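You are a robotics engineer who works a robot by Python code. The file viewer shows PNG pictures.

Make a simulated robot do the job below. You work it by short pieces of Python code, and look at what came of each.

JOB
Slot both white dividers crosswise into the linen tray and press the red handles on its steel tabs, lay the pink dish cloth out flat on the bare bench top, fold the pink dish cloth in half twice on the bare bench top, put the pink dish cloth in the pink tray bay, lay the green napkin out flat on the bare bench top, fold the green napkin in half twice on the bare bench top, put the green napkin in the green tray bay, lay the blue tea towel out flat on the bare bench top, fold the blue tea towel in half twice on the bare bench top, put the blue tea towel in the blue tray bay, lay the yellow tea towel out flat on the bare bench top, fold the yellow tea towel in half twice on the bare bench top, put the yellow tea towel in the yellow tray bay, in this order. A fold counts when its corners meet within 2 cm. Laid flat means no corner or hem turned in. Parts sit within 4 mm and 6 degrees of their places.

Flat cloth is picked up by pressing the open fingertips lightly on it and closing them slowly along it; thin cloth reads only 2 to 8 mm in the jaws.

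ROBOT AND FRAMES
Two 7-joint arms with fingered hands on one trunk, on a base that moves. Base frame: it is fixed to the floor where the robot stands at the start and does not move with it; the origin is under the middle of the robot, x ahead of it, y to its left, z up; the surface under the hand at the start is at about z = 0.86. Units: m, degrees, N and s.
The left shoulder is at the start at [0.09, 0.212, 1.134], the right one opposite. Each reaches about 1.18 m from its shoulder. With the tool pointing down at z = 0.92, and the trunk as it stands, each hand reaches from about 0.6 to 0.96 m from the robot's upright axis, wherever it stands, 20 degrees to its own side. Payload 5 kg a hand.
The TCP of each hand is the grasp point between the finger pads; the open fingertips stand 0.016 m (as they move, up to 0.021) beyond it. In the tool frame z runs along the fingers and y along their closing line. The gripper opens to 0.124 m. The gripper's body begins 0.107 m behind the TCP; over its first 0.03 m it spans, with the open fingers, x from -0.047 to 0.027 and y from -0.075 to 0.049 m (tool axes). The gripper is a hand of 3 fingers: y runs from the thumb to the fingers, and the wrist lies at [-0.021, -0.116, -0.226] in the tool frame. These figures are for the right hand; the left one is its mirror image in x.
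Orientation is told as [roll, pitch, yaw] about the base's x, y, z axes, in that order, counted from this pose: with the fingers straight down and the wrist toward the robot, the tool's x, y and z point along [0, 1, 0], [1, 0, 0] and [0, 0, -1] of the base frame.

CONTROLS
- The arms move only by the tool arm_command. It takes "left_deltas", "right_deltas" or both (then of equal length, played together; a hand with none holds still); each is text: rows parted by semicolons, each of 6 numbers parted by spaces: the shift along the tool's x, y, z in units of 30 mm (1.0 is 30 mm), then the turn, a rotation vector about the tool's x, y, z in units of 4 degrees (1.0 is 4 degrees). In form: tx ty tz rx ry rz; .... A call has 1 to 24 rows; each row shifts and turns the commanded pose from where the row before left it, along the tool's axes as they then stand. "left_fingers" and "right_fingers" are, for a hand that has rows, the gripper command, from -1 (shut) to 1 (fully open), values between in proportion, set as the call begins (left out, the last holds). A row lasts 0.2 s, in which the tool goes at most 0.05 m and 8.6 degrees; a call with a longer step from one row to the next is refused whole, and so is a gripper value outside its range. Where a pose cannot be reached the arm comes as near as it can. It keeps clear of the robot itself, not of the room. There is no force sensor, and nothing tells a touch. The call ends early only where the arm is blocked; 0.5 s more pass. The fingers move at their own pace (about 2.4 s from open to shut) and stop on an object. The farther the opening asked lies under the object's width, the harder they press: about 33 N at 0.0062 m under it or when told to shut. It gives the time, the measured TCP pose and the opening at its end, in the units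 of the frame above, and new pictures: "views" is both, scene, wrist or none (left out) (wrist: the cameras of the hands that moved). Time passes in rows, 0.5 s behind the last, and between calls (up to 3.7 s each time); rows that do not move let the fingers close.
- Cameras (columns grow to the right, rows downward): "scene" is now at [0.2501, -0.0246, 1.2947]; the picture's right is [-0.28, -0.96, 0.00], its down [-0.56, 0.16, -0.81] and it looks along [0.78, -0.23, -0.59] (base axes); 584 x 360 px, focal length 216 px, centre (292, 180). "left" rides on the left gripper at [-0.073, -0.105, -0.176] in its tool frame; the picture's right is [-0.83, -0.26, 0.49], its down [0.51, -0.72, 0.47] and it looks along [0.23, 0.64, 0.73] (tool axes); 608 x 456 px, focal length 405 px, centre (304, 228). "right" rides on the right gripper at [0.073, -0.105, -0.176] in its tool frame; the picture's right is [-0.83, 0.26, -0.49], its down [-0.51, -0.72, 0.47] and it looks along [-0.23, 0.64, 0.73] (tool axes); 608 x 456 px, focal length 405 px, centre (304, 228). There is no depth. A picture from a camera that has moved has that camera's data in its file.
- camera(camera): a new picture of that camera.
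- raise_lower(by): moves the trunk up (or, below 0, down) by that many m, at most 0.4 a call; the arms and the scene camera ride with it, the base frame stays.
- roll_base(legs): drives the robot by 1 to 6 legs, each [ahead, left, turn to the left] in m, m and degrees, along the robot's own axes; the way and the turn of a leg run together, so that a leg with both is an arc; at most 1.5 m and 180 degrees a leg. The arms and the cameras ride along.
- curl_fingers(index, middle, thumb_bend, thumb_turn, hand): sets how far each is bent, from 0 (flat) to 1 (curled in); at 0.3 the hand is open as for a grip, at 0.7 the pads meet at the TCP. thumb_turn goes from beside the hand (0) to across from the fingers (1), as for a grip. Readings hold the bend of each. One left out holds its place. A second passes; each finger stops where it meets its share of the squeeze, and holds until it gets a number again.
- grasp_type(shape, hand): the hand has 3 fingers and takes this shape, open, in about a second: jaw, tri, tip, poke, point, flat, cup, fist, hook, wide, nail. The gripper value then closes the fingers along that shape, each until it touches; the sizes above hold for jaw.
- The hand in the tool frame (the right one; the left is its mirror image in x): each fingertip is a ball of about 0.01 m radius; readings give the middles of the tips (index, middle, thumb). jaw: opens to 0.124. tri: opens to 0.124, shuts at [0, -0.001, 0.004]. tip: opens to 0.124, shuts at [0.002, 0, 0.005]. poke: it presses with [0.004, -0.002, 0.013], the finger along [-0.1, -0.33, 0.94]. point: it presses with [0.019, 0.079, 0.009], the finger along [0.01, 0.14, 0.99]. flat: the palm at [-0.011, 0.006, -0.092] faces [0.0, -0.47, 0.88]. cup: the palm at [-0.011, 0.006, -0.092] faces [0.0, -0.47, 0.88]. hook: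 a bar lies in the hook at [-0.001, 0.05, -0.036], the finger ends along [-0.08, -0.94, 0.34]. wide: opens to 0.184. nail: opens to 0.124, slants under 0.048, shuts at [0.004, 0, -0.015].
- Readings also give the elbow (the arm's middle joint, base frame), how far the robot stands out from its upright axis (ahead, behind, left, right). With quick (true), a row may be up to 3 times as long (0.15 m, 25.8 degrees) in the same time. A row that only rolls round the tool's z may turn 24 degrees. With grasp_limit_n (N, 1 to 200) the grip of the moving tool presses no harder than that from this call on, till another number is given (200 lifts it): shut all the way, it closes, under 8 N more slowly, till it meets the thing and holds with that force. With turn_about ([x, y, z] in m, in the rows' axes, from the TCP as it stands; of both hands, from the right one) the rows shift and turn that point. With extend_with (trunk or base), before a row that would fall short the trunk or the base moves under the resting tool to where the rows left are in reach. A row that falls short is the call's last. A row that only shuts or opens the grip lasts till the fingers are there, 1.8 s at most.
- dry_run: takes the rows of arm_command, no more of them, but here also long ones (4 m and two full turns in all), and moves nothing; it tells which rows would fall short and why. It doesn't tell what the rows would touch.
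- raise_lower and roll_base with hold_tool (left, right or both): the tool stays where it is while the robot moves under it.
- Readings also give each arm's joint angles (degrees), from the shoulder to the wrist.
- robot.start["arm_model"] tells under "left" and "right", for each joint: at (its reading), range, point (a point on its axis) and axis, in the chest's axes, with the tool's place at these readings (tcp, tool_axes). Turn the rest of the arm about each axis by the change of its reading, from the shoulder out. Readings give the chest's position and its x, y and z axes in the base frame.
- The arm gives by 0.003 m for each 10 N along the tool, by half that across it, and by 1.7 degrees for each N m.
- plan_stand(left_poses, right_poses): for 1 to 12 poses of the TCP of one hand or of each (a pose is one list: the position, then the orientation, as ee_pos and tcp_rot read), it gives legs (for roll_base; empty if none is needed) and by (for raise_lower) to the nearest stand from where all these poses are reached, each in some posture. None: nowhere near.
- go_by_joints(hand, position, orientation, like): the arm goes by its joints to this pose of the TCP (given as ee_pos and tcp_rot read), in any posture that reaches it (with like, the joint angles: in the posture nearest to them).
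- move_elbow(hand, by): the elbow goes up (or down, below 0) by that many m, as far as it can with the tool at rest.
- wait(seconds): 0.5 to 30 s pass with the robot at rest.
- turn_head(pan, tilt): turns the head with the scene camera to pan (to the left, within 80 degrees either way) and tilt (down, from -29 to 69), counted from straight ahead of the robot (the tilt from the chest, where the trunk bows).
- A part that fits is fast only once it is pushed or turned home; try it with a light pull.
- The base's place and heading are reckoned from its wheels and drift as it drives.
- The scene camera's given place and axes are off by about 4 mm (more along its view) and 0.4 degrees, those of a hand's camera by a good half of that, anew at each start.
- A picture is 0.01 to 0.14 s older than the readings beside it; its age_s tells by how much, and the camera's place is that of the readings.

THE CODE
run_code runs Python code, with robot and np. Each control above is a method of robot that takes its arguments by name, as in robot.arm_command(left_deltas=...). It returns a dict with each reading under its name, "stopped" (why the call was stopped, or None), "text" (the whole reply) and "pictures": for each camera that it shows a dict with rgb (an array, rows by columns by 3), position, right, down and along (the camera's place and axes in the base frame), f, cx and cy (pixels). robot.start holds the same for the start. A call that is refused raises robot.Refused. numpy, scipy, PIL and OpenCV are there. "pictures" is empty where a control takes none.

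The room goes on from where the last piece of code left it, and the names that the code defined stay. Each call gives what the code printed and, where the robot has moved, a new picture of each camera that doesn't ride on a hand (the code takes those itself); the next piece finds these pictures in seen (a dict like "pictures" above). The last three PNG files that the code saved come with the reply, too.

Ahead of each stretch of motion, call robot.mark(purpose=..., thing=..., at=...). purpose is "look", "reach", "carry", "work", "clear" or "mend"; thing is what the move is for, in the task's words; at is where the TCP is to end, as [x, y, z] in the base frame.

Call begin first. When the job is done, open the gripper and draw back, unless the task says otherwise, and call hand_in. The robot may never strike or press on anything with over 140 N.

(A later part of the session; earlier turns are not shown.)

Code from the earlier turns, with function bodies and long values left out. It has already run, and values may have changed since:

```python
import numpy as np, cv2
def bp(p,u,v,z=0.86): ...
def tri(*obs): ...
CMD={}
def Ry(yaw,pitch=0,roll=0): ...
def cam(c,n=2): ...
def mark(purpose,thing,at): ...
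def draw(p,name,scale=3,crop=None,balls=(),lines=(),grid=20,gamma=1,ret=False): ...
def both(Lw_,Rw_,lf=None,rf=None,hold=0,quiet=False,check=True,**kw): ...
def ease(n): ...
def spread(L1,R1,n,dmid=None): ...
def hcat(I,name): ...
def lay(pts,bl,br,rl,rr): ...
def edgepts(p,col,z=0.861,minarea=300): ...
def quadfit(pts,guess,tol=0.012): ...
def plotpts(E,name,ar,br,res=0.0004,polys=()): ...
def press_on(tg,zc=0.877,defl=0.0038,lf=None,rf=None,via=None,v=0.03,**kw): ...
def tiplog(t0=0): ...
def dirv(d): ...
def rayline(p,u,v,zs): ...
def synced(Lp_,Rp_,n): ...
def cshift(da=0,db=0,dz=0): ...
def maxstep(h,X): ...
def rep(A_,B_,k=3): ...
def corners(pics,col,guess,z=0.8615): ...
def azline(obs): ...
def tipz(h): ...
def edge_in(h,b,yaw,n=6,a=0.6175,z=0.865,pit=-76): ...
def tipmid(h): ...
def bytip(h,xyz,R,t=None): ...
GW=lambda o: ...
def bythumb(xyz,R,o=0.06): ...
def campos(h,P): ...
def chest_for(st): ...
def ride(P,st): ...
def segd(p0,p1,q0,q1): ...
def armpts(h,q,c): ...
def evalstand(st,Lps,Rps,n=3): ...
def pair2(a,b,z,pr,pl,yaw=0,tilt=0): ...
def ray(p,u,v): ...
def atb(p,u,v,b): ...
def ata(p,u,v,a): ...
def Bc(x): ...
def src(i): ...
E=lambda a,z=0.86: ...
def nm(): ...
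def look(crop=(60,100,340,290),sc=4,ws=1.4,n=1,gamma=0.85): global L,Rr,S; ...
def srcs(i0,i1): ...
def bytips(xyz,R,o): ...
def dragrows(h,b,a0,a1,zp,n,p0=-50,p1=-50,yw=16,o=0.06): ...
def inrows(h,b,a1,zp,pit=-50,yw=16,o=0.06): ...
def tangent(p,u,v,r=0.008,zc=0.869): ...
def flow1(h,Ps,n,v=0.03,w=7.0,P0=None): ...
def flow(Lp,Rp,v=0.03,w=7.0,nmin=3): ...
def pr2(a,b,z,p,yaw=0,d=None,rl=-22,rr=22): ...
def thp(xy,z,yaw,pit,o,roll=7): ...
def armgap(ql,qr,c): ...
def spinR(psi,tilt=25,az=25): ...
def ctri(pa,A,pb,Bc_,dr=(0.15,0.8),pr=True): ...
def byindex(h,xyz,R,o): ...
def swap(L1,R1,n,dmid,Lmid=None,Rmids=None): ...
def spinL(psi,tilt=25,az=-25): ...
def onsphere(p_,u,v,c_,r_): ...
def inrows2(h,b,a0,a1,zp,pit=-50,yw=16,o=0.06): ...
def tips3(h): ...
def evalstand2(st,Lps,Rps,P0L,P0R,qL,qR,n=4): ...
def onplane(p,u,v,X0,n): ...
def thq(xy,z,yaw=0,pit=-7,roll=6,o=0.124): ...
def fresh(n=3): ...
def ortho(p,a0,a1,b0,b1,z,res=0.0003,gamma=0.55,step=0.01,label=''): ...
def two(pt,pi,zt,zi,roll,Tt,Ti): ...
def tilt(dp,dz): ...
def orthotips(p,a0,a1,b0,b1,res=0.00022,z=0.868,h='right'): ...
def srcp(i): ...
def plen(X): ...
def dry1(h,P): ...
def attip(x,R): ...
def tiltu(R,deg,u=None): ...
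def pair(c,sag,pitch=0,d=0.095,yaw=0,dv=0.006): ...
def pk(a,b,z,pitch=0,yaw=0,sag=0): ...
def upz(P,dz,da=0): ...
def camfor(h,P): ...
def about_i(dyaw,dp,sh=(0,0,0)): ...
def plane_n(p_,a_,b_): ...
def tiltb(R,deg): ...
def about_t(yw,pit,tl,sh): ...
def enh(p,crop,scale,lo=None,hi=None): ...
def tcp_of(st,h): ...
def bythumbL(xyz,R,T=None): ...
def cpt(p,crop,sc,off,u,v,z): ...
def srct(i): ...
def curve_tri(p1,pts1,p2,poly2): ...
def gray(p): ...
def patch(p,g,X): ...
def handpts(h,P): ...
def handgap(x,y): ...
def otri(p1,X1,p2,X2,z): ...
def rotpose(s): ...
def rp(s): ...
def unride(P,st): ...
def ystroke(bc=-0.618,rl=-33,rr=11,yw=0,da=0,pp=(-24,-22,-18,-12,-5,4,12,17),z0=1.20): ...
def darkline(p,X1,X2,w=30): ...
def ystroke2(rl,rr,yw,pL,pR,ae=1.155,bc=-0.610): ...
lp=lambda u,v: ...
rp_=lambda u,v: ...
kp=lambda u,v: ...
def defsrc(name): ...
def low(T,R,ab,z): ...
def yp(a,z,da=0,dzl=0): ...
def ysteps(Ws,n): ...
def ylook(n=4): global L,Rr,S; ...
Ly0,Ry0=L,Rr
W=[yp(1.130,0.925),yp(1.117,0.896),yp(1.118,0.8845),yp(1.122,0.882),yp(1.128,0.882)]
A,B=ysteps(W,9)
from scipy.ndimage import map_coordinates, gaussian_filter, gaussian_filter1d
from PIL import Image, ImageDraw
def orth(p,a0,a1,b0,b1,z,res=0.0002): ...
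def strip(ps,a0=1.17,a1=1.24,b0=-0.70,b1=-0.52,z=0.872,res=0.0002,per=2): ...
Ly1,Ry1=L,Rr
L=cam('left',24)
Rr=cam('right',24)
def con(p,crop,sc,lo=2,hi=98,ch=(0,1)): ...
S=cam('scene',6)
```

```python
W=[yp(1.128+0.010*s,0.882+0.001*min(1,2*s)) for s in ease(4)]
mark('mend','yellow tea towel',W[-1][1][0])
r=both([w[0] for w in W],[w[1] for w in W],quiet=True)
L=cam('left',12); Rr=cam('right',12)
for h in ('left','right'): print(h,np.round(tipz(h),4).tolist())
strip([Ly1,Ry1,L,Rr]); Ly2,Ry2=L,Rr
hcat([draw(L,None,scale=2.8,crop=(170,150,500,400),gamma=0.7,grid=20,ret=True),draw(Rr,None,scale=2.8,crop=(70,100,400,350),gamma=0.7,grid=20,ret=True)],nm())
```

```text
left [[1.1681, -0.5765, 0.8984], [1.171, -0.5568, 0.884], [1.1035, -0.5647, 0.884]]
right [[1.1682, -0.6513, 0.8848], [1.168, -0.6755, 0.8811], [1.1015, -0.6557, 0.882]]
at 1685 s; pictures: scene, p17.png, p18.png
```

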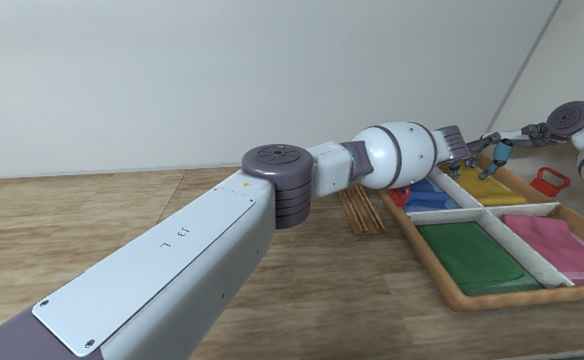

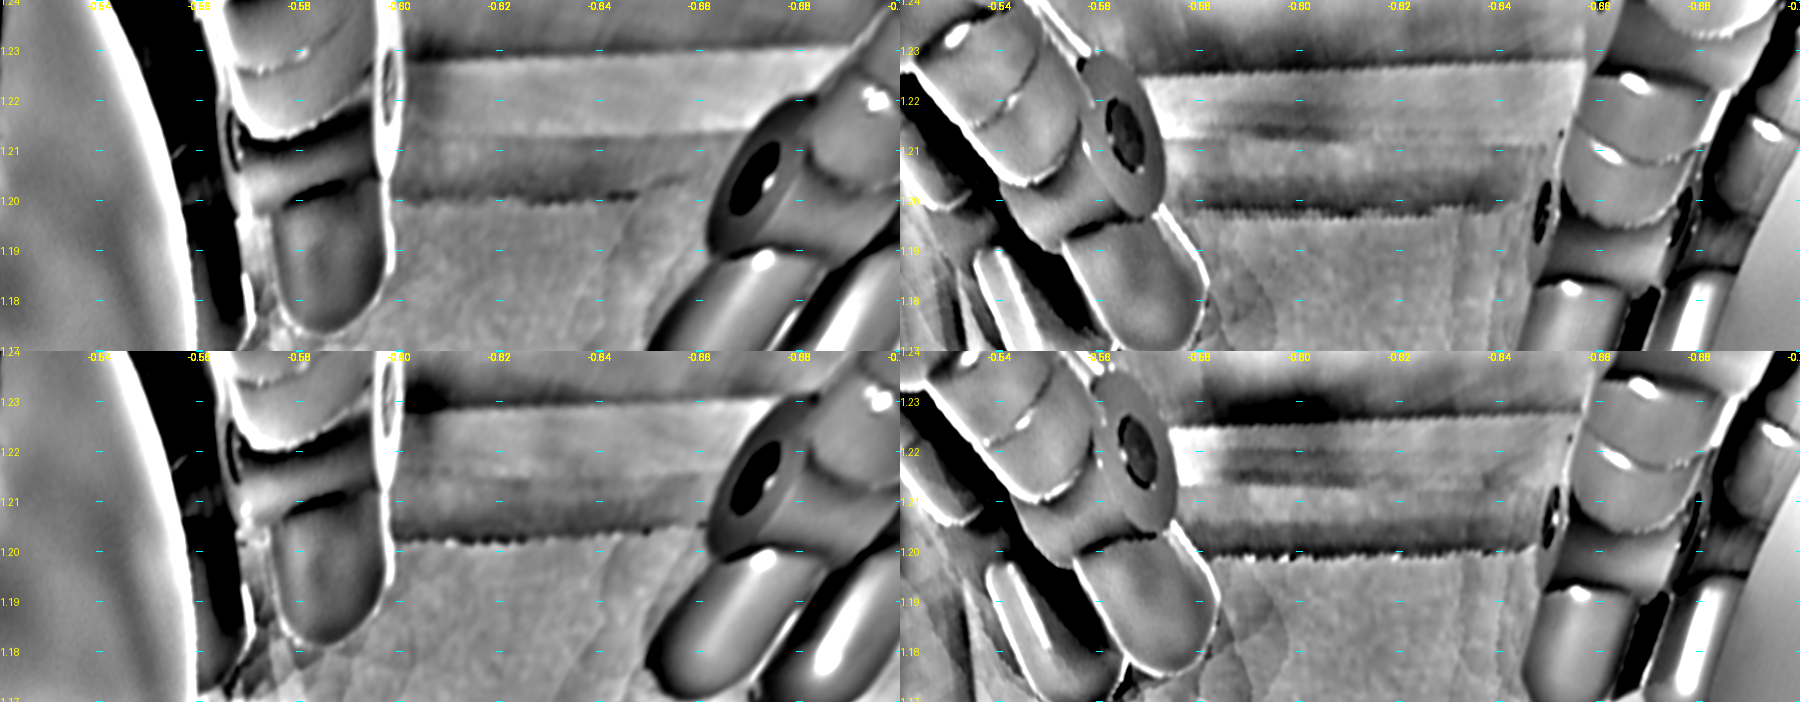

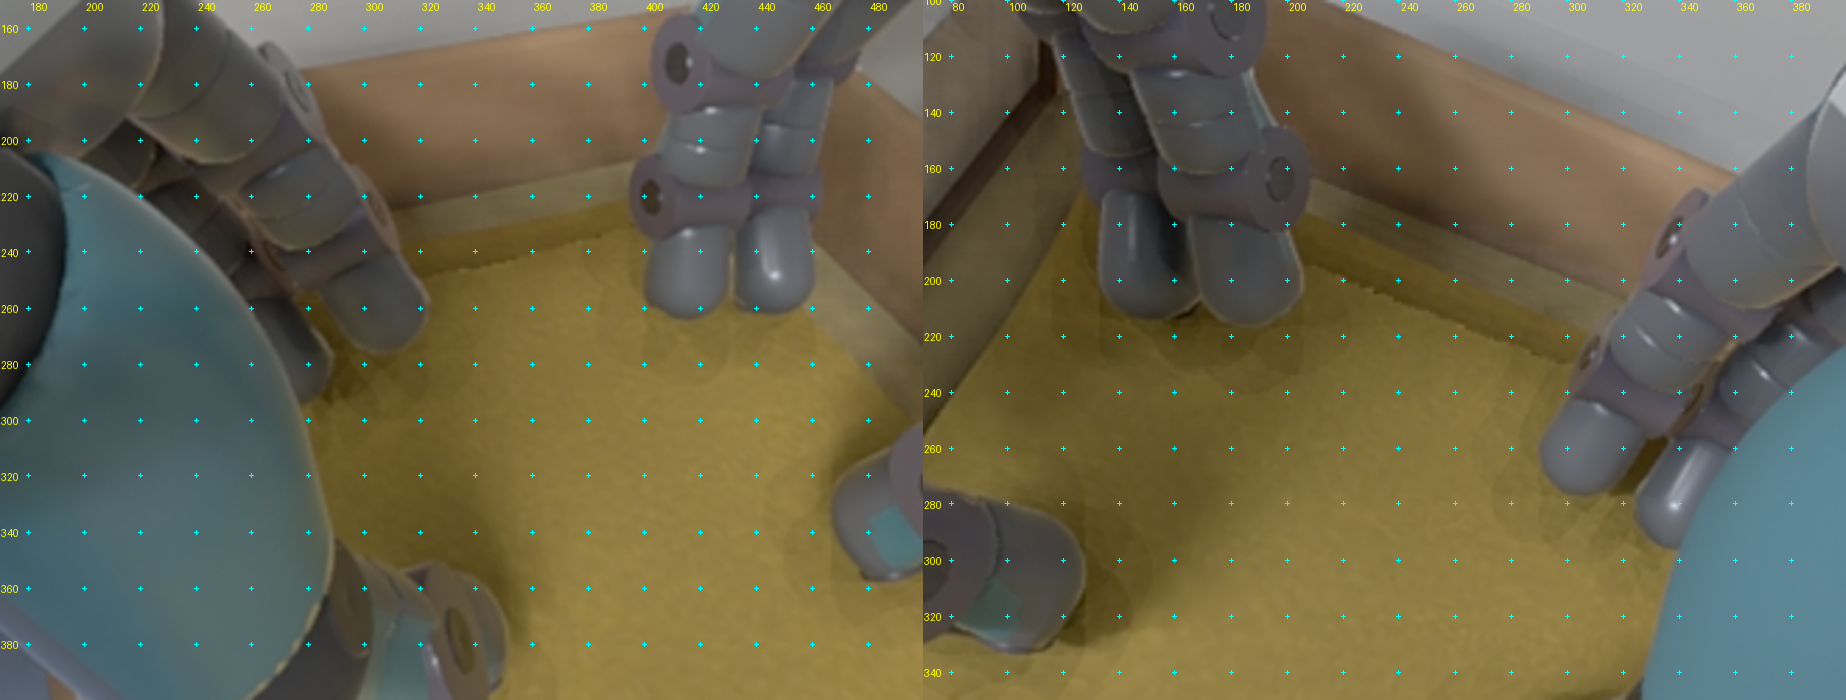

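```python
W=[yp(1.138,0.8815,dzl=-0.001),yp(1.1395,0.8805,dzl=-0.001),yp(1.143,0.8805,dzl=-0.001),yp(1.146,0.8805,dzl=-0.001)]
mark('mend','yellow tea towel',W[-1][1][0])
r=both([w[0] for w in W],[w[1] for w in W],quiet=True)
L=cam('left',12); Rr=cam('right',12)
for h in ('left','right'): print(h,np.round(tipz(h),4).tolist())
strip([Ly2,Ry2,L,Rr]); Ly3,Ry3=L,Rr
hcat([draw(L,None,scale=2.8,crop=(170,150,500,400),gamma=0.7,grid=20,ret=True),draw(Rr,None,scale=2.8,crop=(70,100,400,350),gamma=0.7,grid=20,ret=True)],nm())
```

```text
left [[1.1765, -0.5754, 0.8958], [1.1805, -0.5553, 0.8814], [1.1114, -0.5629, 0.8827]]
right [[1.1764, -0.6487, 0.8845], [1.1761, -0.6729, 0.8808], [1.1096, -0.6531, 0.8814]]
at 1687 s; pictures: scene, p19.png, p20.png
```

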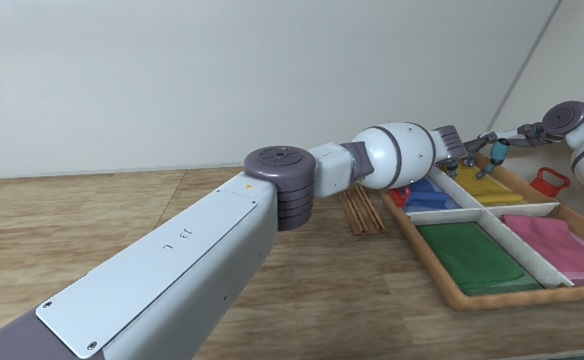

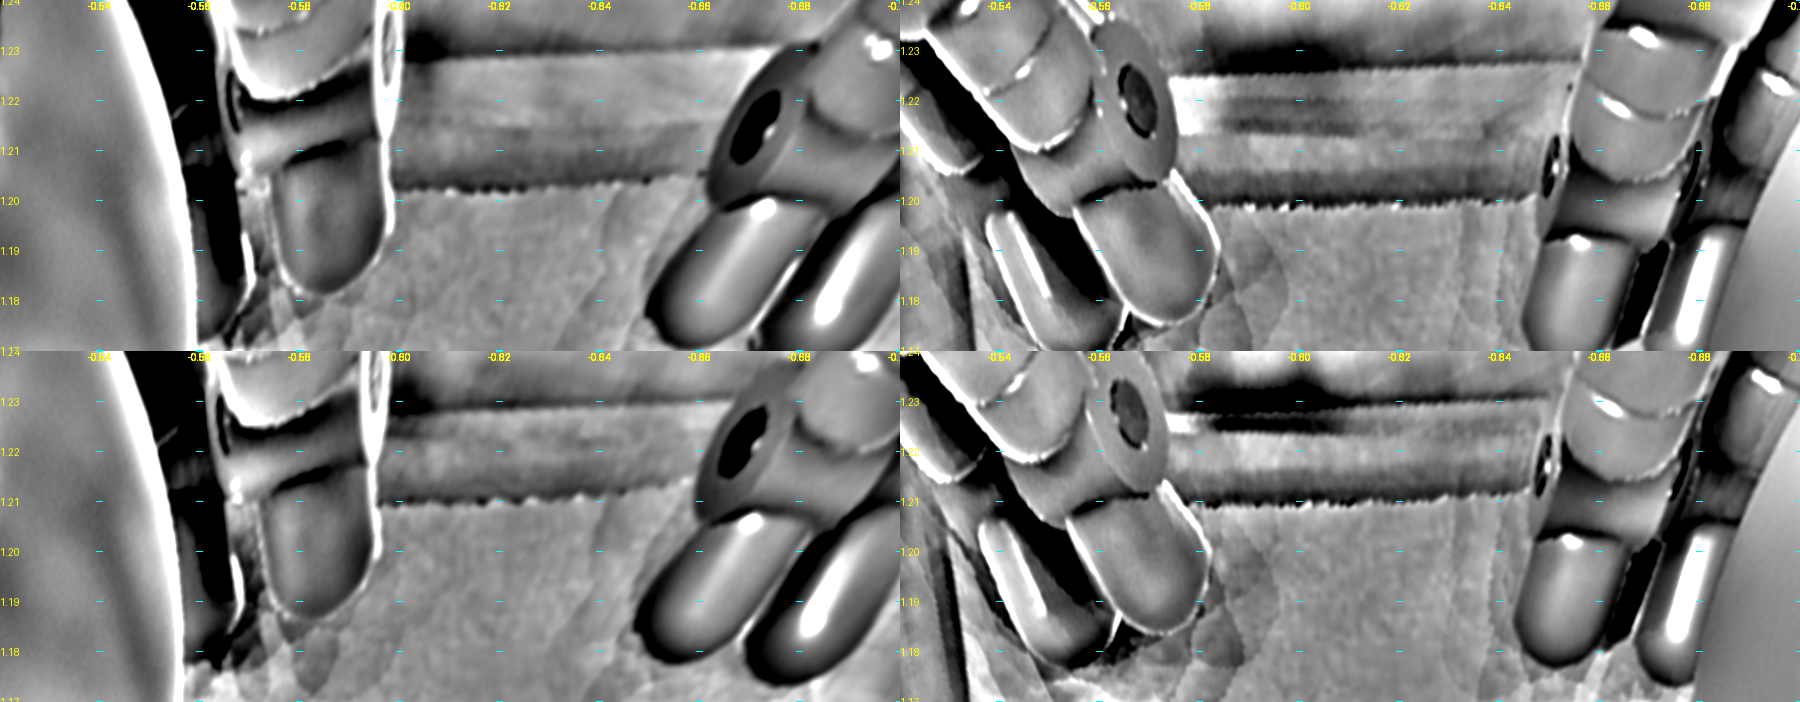

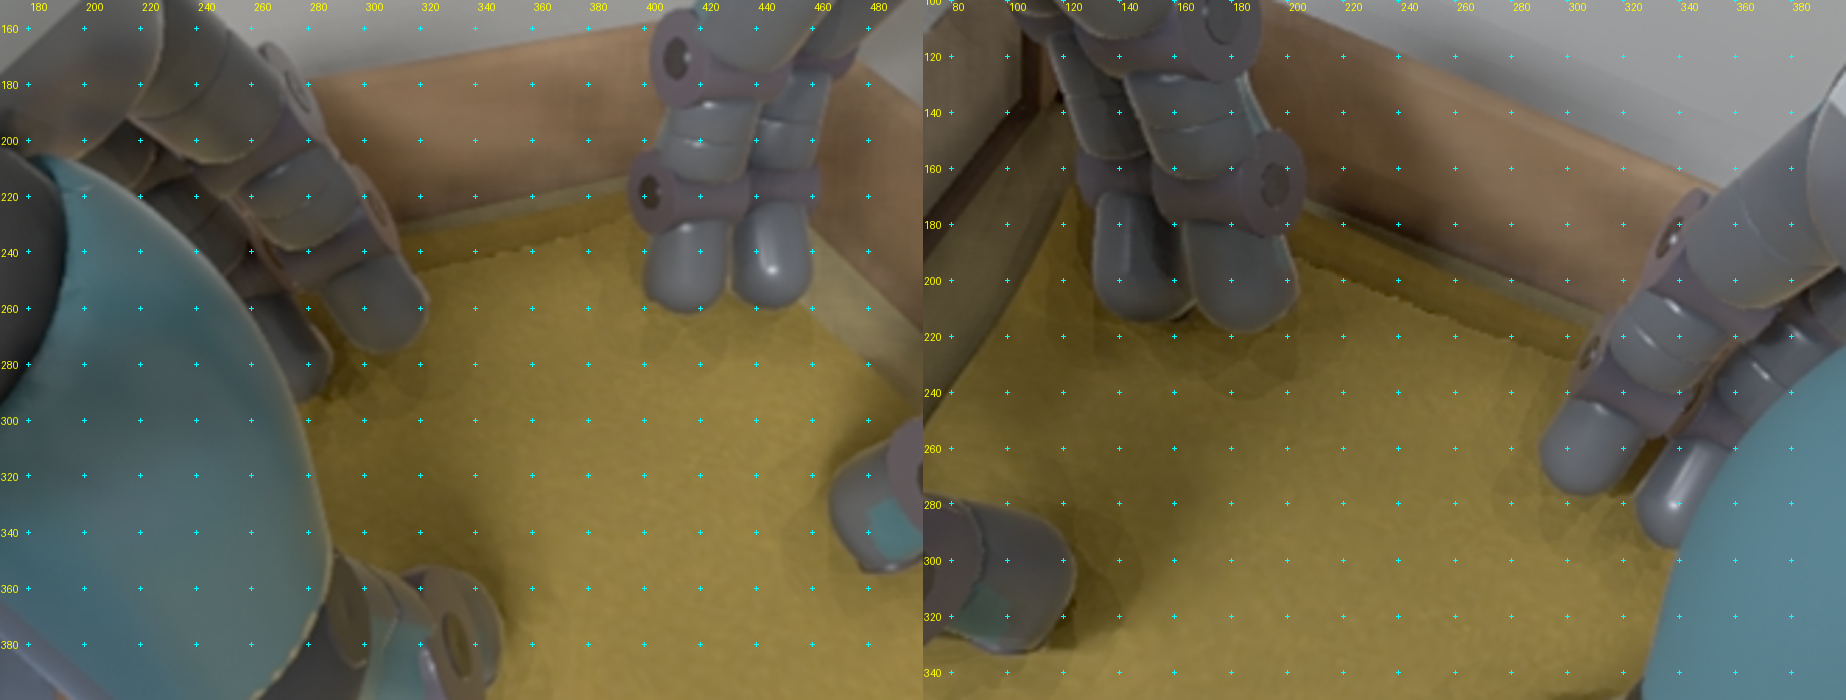

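```python
W=[yp(1.146,0.8815,dzl=0.0003),yp(1.147,0.8818,dzl=0.0006)]+[yp(1.147+0.009*s,0.8818,dzl=0.0006) for s in np.linspace(0,1,9)[1:]]
mark('mend','yellow tea towel',W[-1][1][0])
r=both([w[0] for w in W],[w[1] for w in W],quiet=True)
L=cam('left',12); Rr=cam('right',12)
for h in ('left','right'): print(h,np.round(tipz(h),4).tolist())
strip([Ly3,Ry3,L,Rr]); Ly4,Ry4=L,Rr
hcat([draw(L,None,scale=2.8,crop=(170,150,500,400),gamma=0.7,grid=20,ret=True),draw(Rr,None,scale=2.8,crop=(70,100,400,350),gamma=0.7,grid=20,ret=True)],nm())
```

```text
left [[1.1895, -0.576, 0.898], [1.1935, -0.5559, 0.8836], [1.1246, -0.5637, 0.8843]]
right [[1.1877, -0.6504, 0.8843], [1.1873, -0.6746, 0.8806], [1.1209, -0.6547, 0.8815]]
at 1690 s; pictures: scene, p21.png, p22.png
```

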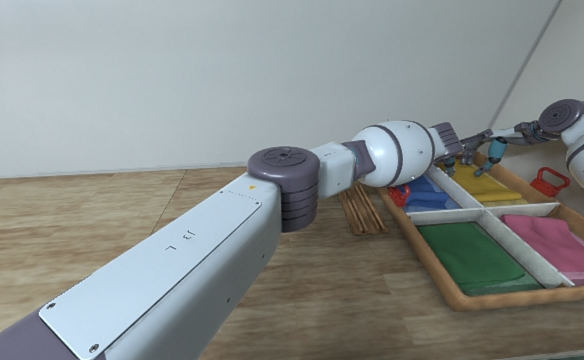

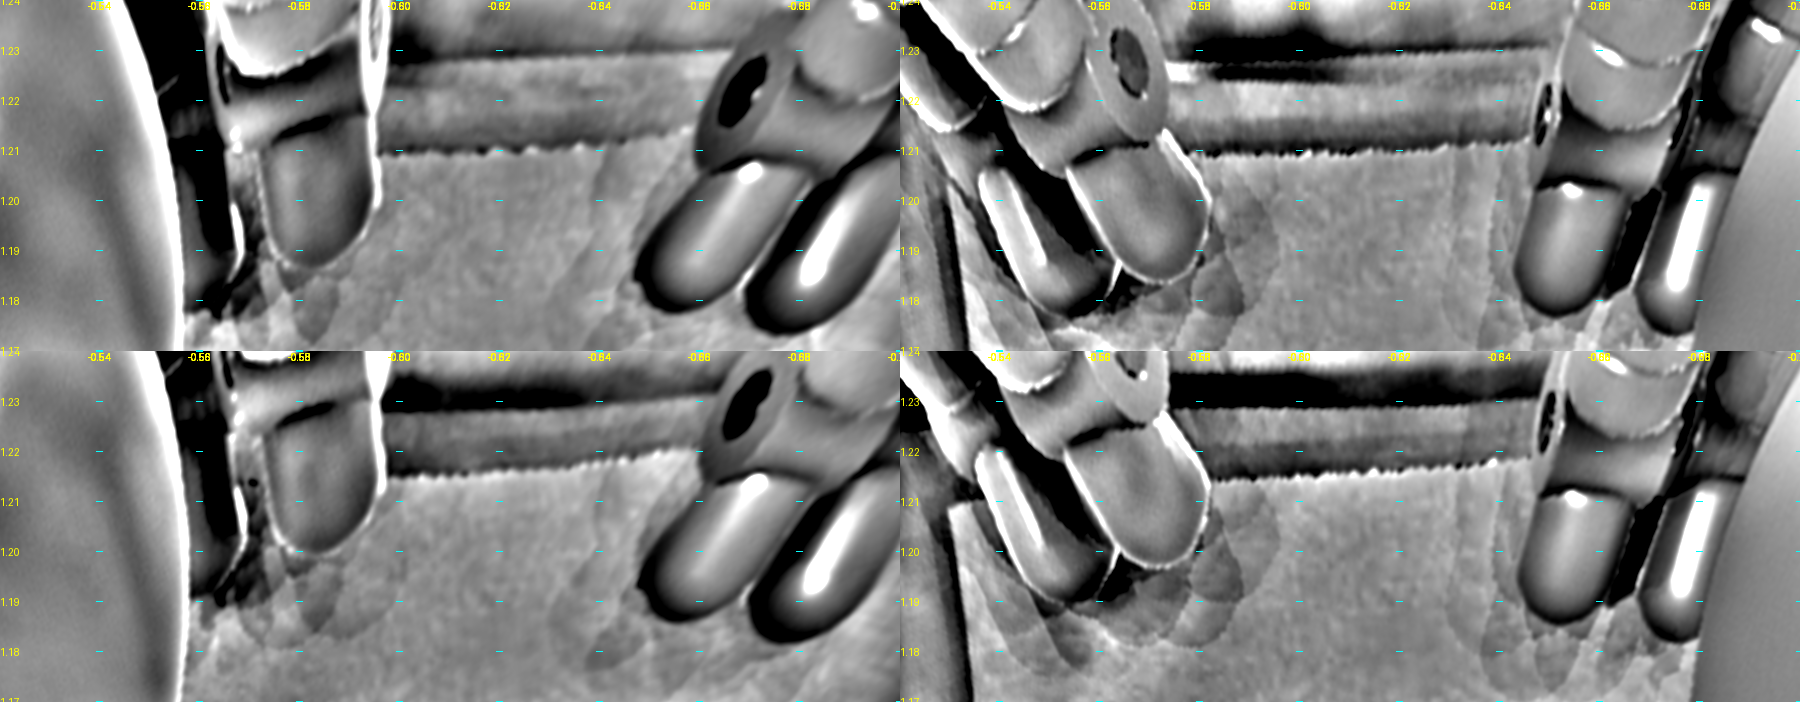

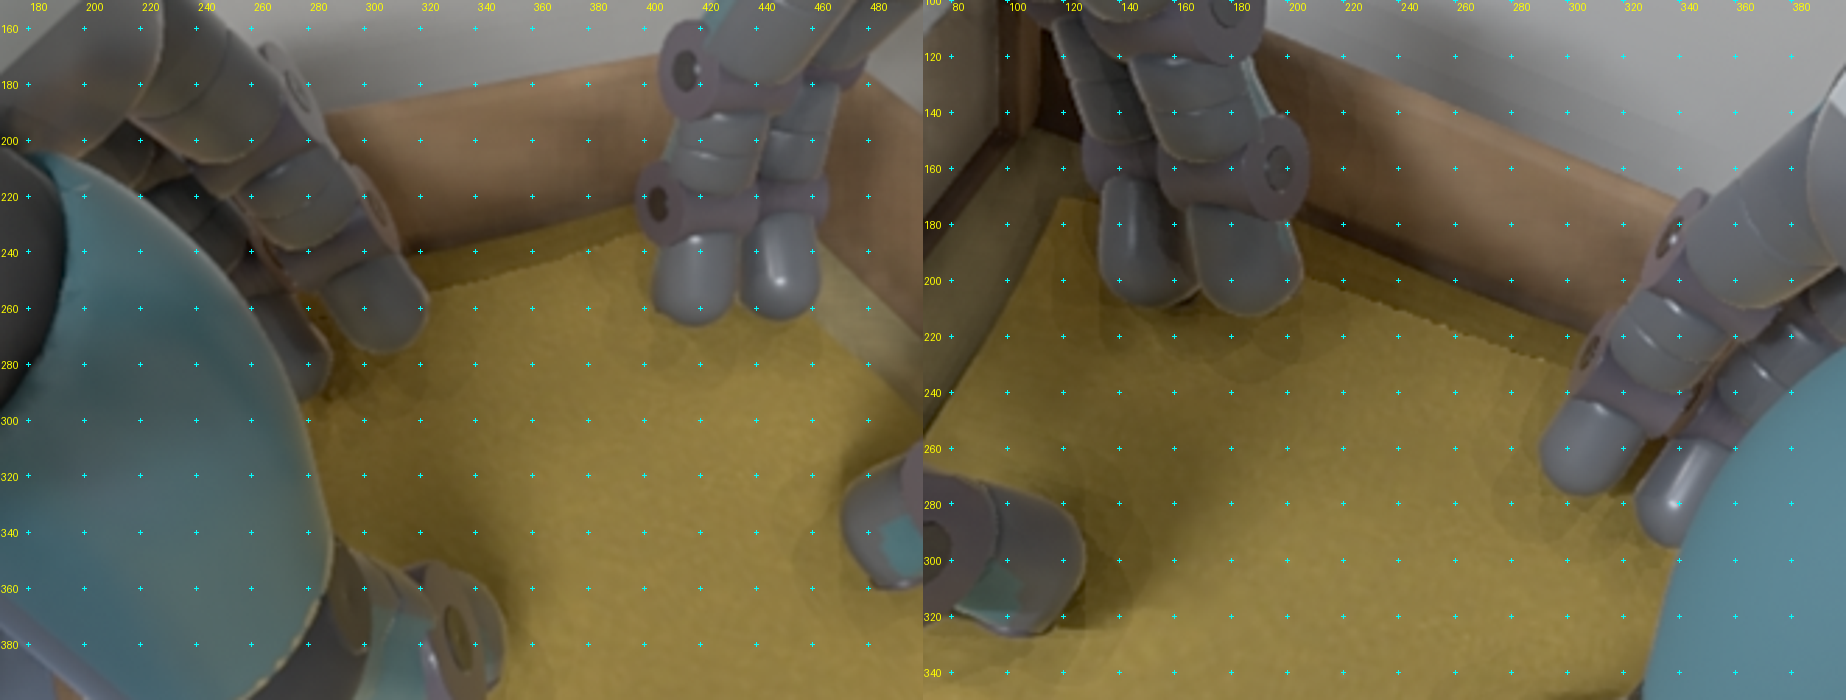

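```python
W=[yp(1.156,0.8812,dzl=-0.0002)]+[yp(1.156+0.007*s,0.881,da=-0.001*s,dzl=-0.0002) for s in np.linspace(0,1,7)[1:]]
mark('mend','yellow tea towel',W[-1][1][0])
r=both([w[0] for w in W],[w[1] for w in W],quiet=True)
L=cam('left',12); Rr=cam('right',12)
for h in ('left','right'): print(h,np.round(tipz(h),4).tolist())
strip([Ly4,Ry4,L,Rr],a0=1.18,a1=1.25); Ly5,Ry5=L,Rr
hcat([draw(L,None,scale=2.8,crop=(170,150,500,400),gamma=0.7,grid=20,ret=True),draw(Rr,None,scale=2.8,crop=(70,100,400,350),gamma=0.7,grid=20,ret=True)],nm())
```

```text
left [[1.194, -0.5758, 0.8961], [1.1978, -0.5559, 0.8811], [1.1291, -0.5635, 0.8823]]
right [[1.1938, -0.6477, 0.8842], [1.1913, -0.6719, 0.8809], [1.127, -0.6521, 0.8814]]
at 1692 s; pictures: scene, p23.png, p24.png
```

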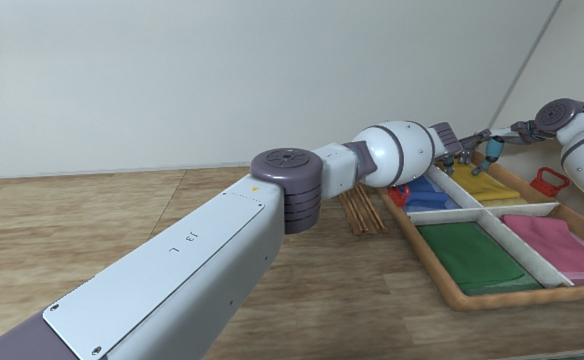

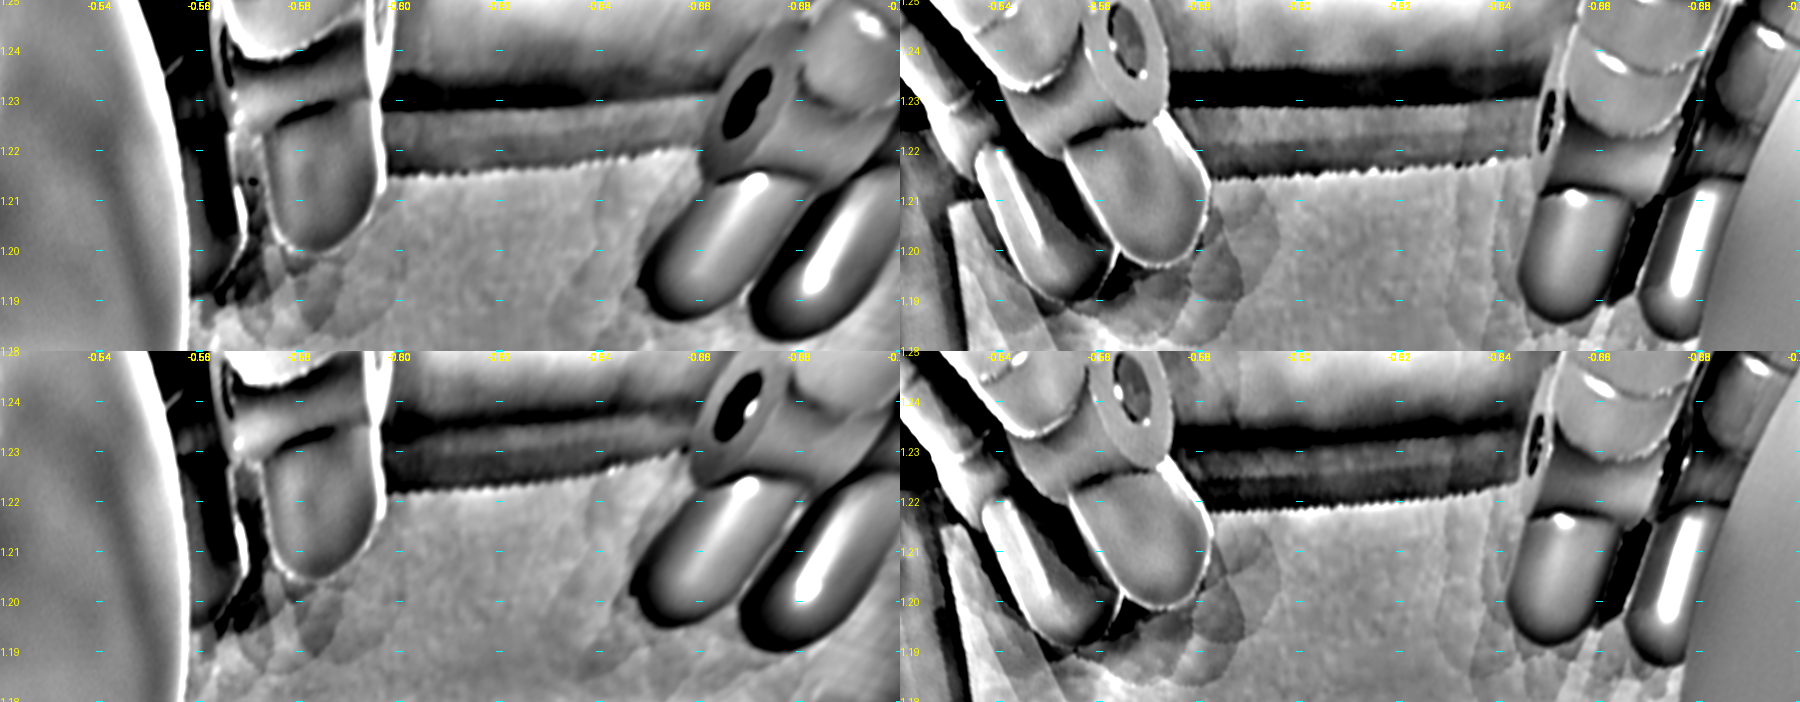

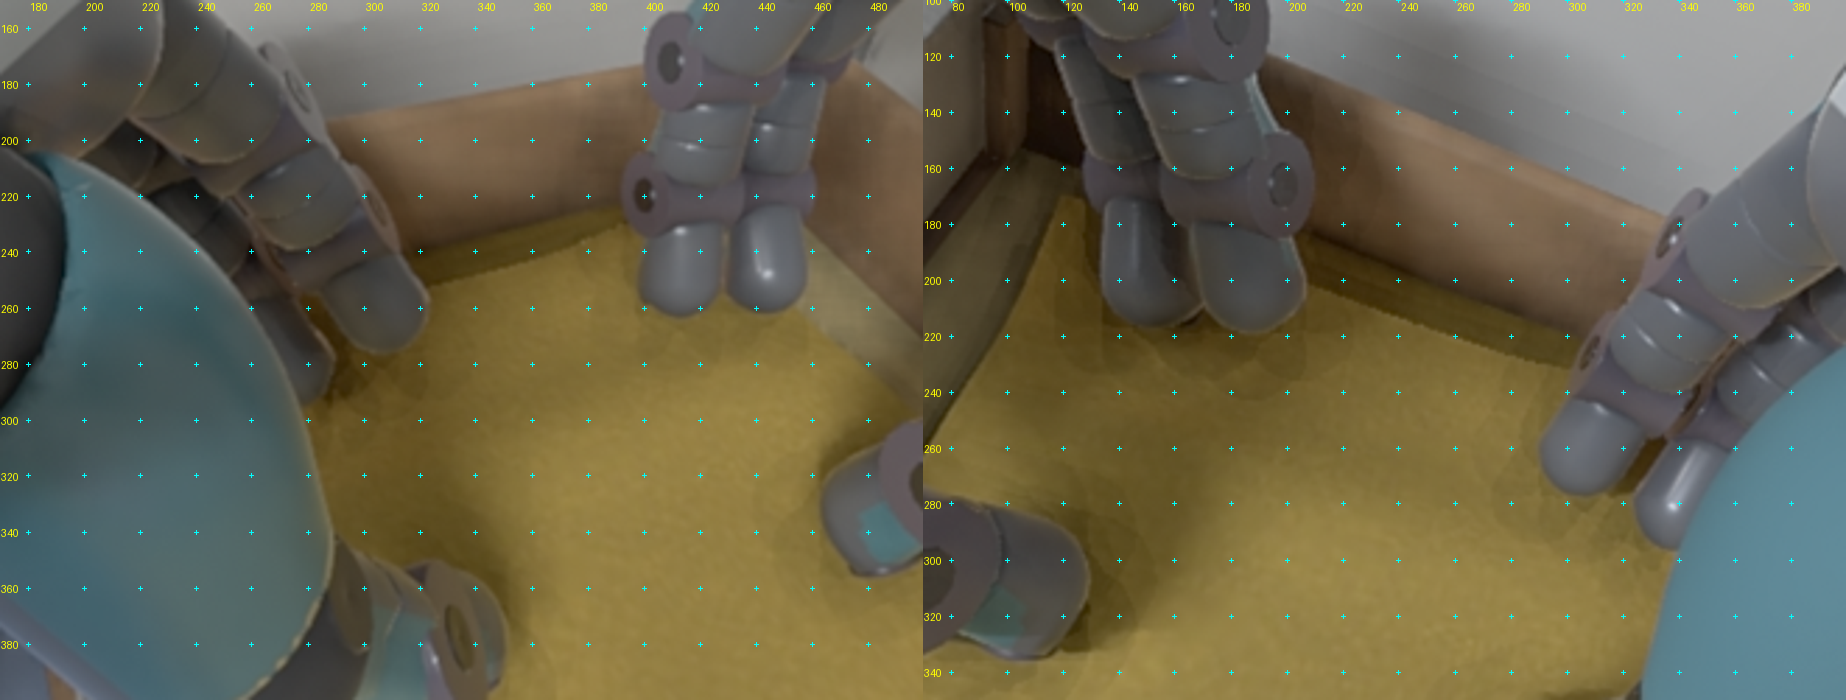

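```python
for n_,l_,r_ in (('R distal joint',(400,218.5),(307,224.5)),('R mid joint',(410,171),(337,185)),('L distal joint',(304,226),(198,165.5)),('L mid joint',(273,178),(181,112))):
    X,e=tri((L,*l_),(Rr,*r_)); print(n_,np.round(X,4),np.round(e,1).tolist())
print('wall top inner',[np.round(bp(L,u,v,0.91),4).tolist() for u,v in ((300,194),(390,177))],[np.round(bp(Rr,u,v,0.91),4).tolist() for u,v in ((200,128),(330,181))])
print('floor corner',np.round(bp(Rr,105,152,0.866),4),np.round(bp(Rr,122,159,0.866),4))
print('K top',[np.round(bp(Rr,119,169,z),4).tolist() for z in (0.874,0.878,0.882)])
hcat([enh(Rr,(95,140,165,230),9),enh(L,(310,205,480,290),7)],nm())
```

```text
R distal joint [ 1.2019 -0.6388  0.9058] [[0.6, 1.5], [0.4, -1.8]]
R mid joint [ 1.2086 -0.6424  0.935 ] [[0.7, 1.9], [0.5, -2.3]]
L distal joint [ 1.2    -0.5745  0.9164] [[0.3, 0.8], [0.2, -0.8]]
L mid joint [ 1.2059 -0.5596  0.9428] [[2.7, 6.5], [0.9, -7.8]]
wall top inner [[1.2389, -0.5858, 0.91], [1.2421, -0.6526, 0.91]] [[1.2335, -0.564, 0.91], [1.2369, -0.645, 0.91]]
floor corner [ 1.228  -0.5126  0.866 ] [ 1.228  -0.5232  0.866 ]
K top [[1.213, -0.5286, 0.874], [1.2097, -0.5302, 0.878], [1.2063, -0.5317, 0.882]]
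at 1692 s; pictures: p25.png
```

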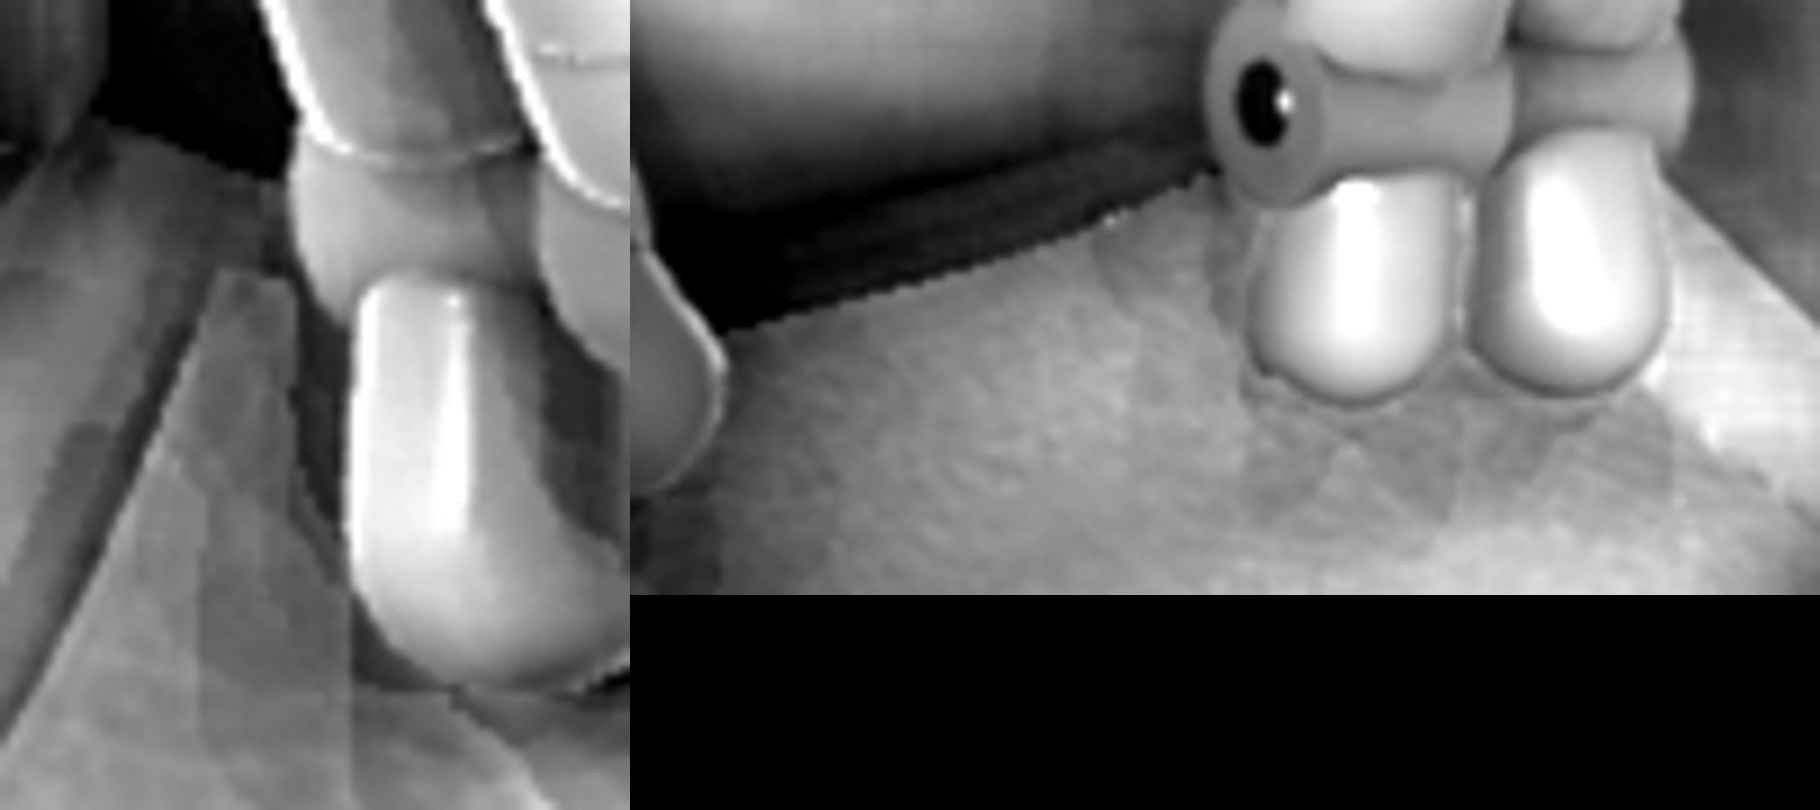

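```python
W=[yp(1.163+0.007*s,0.8812,da=-0.001+0.002*s,dzl=0.0) for s in np.linspace(0,1,8)[1:]]
mark('mend','yellow tea towel',W[-1][1][0])
r=both([w[0] for w in W],[w[1] for w in W],quiet=True)
L=cam('left',12); Rr=cam('right',12)
for h in ('left','right'): print(h,np.round(tipz(h),4).tolist())
strip([Ly5,Ry5,L,Rr],a0=1.18,a1=1.25); Ly6,Ry6=L,Rr
hcat([draw(L,None,scale=2.8,crop=(170,150,500,400),gamma=0.7,grid=20,ret=True),draw(Rr,None,scale=2.8,crop=(70,100,400,350),gamma=0.7,grid=20,ret=True)],nm())
```

```text
left [[1.1993, -0.5779, 0.8978], [1.204, -0.5589, 0.8835], [1.1345, -0.5654, 0.8839]]
right [[1.1996, -0.65, 0.8847], [1.1989, -0.674, 0.8813], [1.1328, -0.6544, 0.8819]]
at 1694 s; pictures: scene, p26.png, p27.png
```

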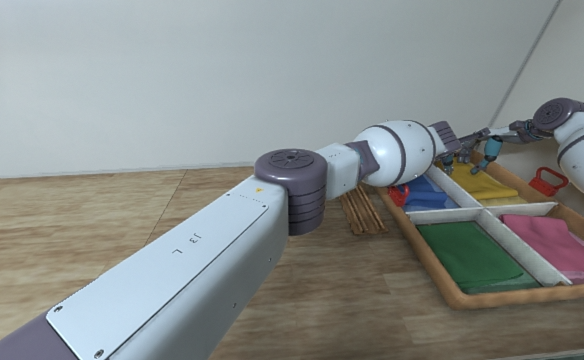

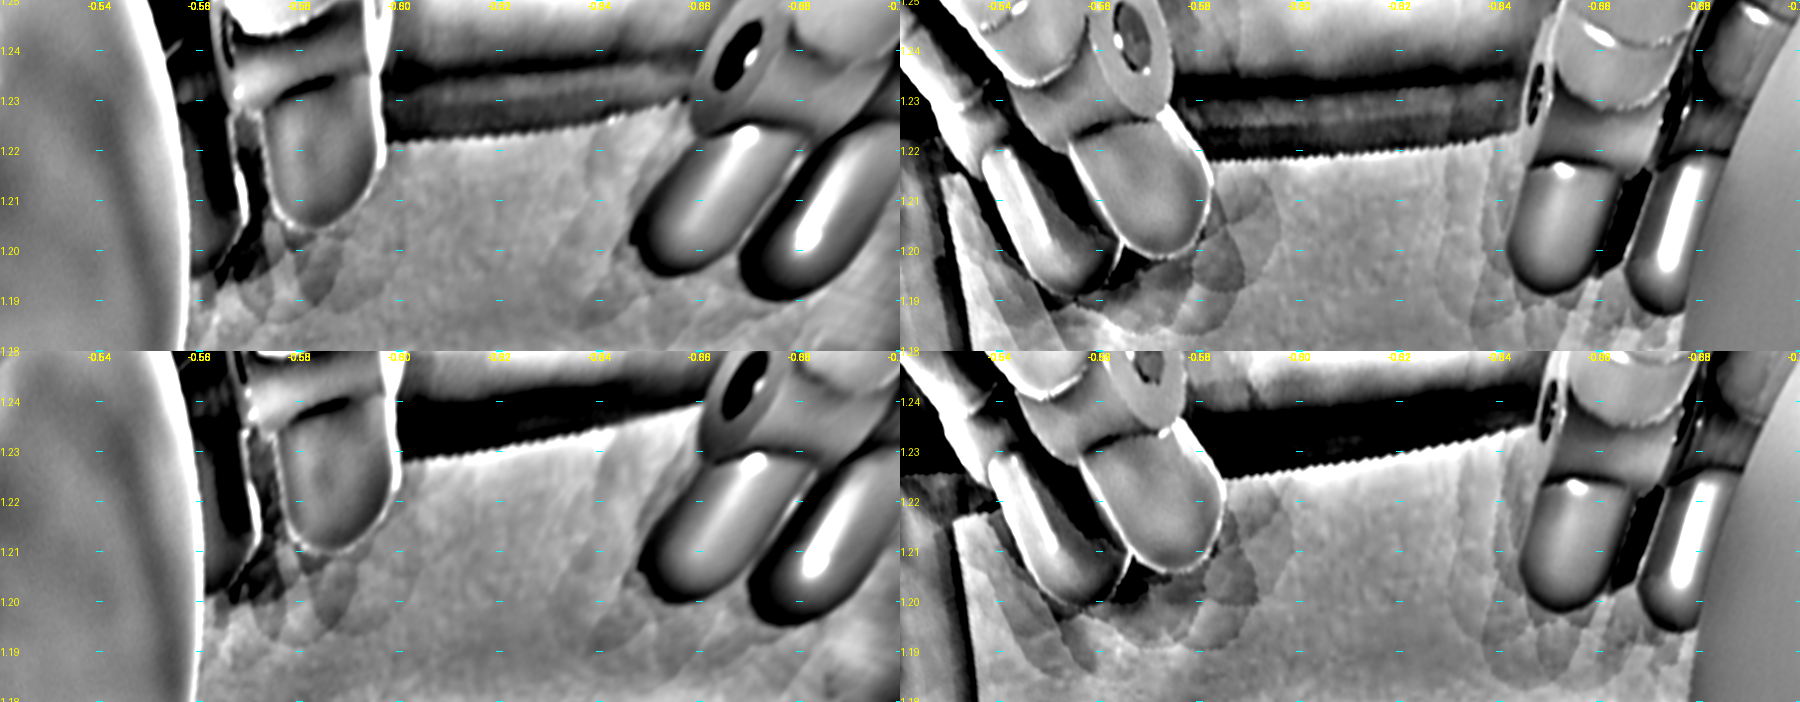

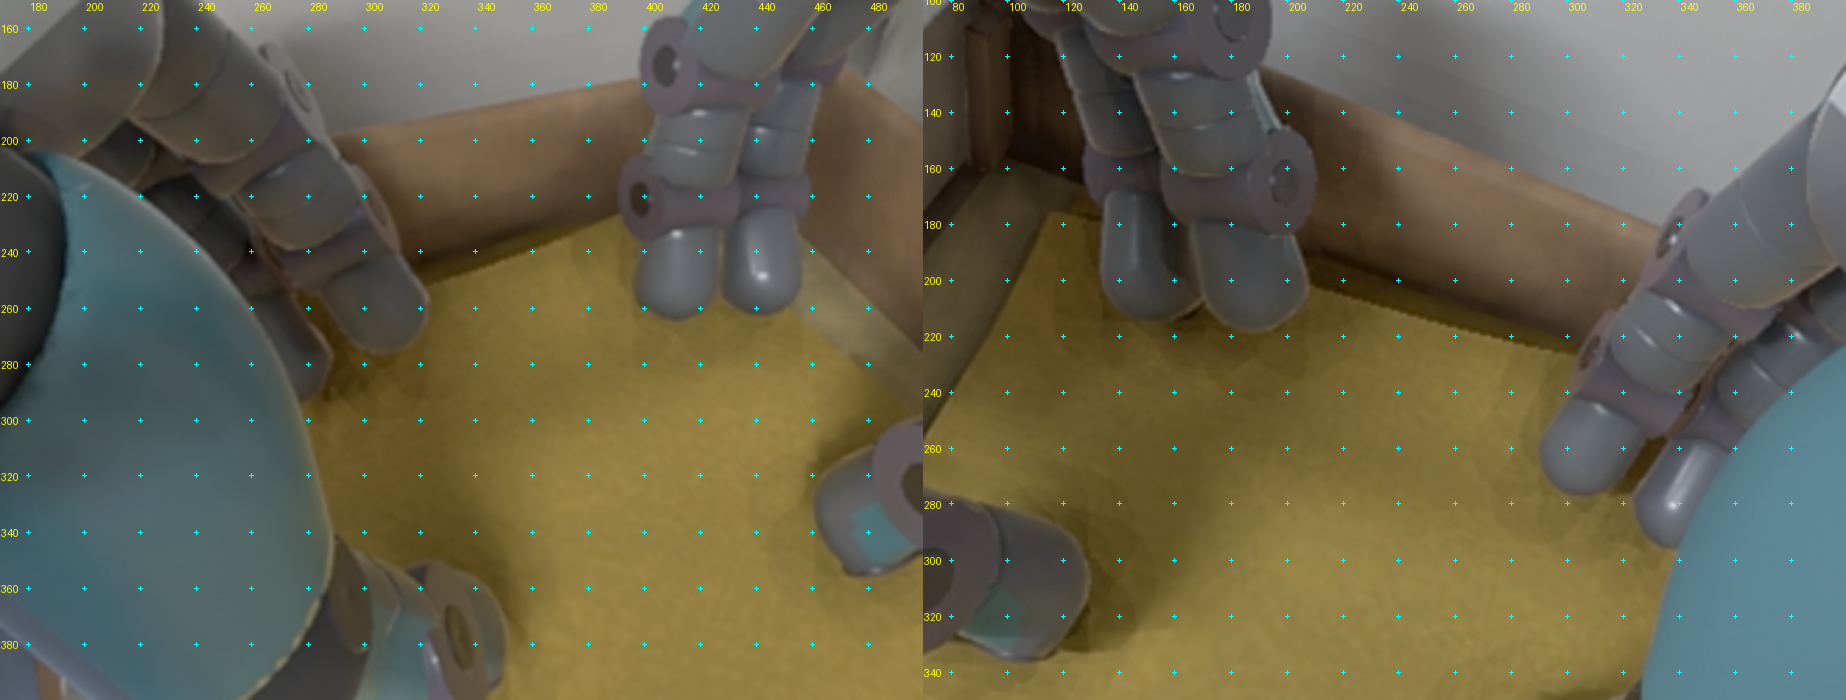

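```python
L0,R0=CMD['left'],CMD['right']
Le=(np.array([1.165,-0.545,0.962]),Ry(-4,1,-36)); Re=(np.array([1.160,-0.662,0.960]),Ry(-4,6,10))
A,B=synced([(L0[0]+[0,0,0.012],L0[1]),Le],[(R0[0]+[0,0,0.012],R0[1]),Re],7)
mark('clear','yellow tea towel',Re[0])
r=both(A,B,quiet=True)
L=cam('left',10); Rr=cam('right',10); S=cam('scene',4)
strip([Ly0,Ry0,L,Rr],a0=1.18,a1=1.25); Ly7,Ry7=L,Rr
hcat([draw(L,None,scale=3,crop=(250,200,550,440),gamma=0.7,grid=20,ret=True),draw(Rr,None,scale=3,crop=(60,160,360,400),gamma=0.7,grid=20,ret=True)],nm())
draw(S,nm(),scale=12,crop=(410,135,560,215),grid=10,gamma=0.9)
```

```text
at 1697 s; pictures: scene, p28.png, p29.png, p30.png
```

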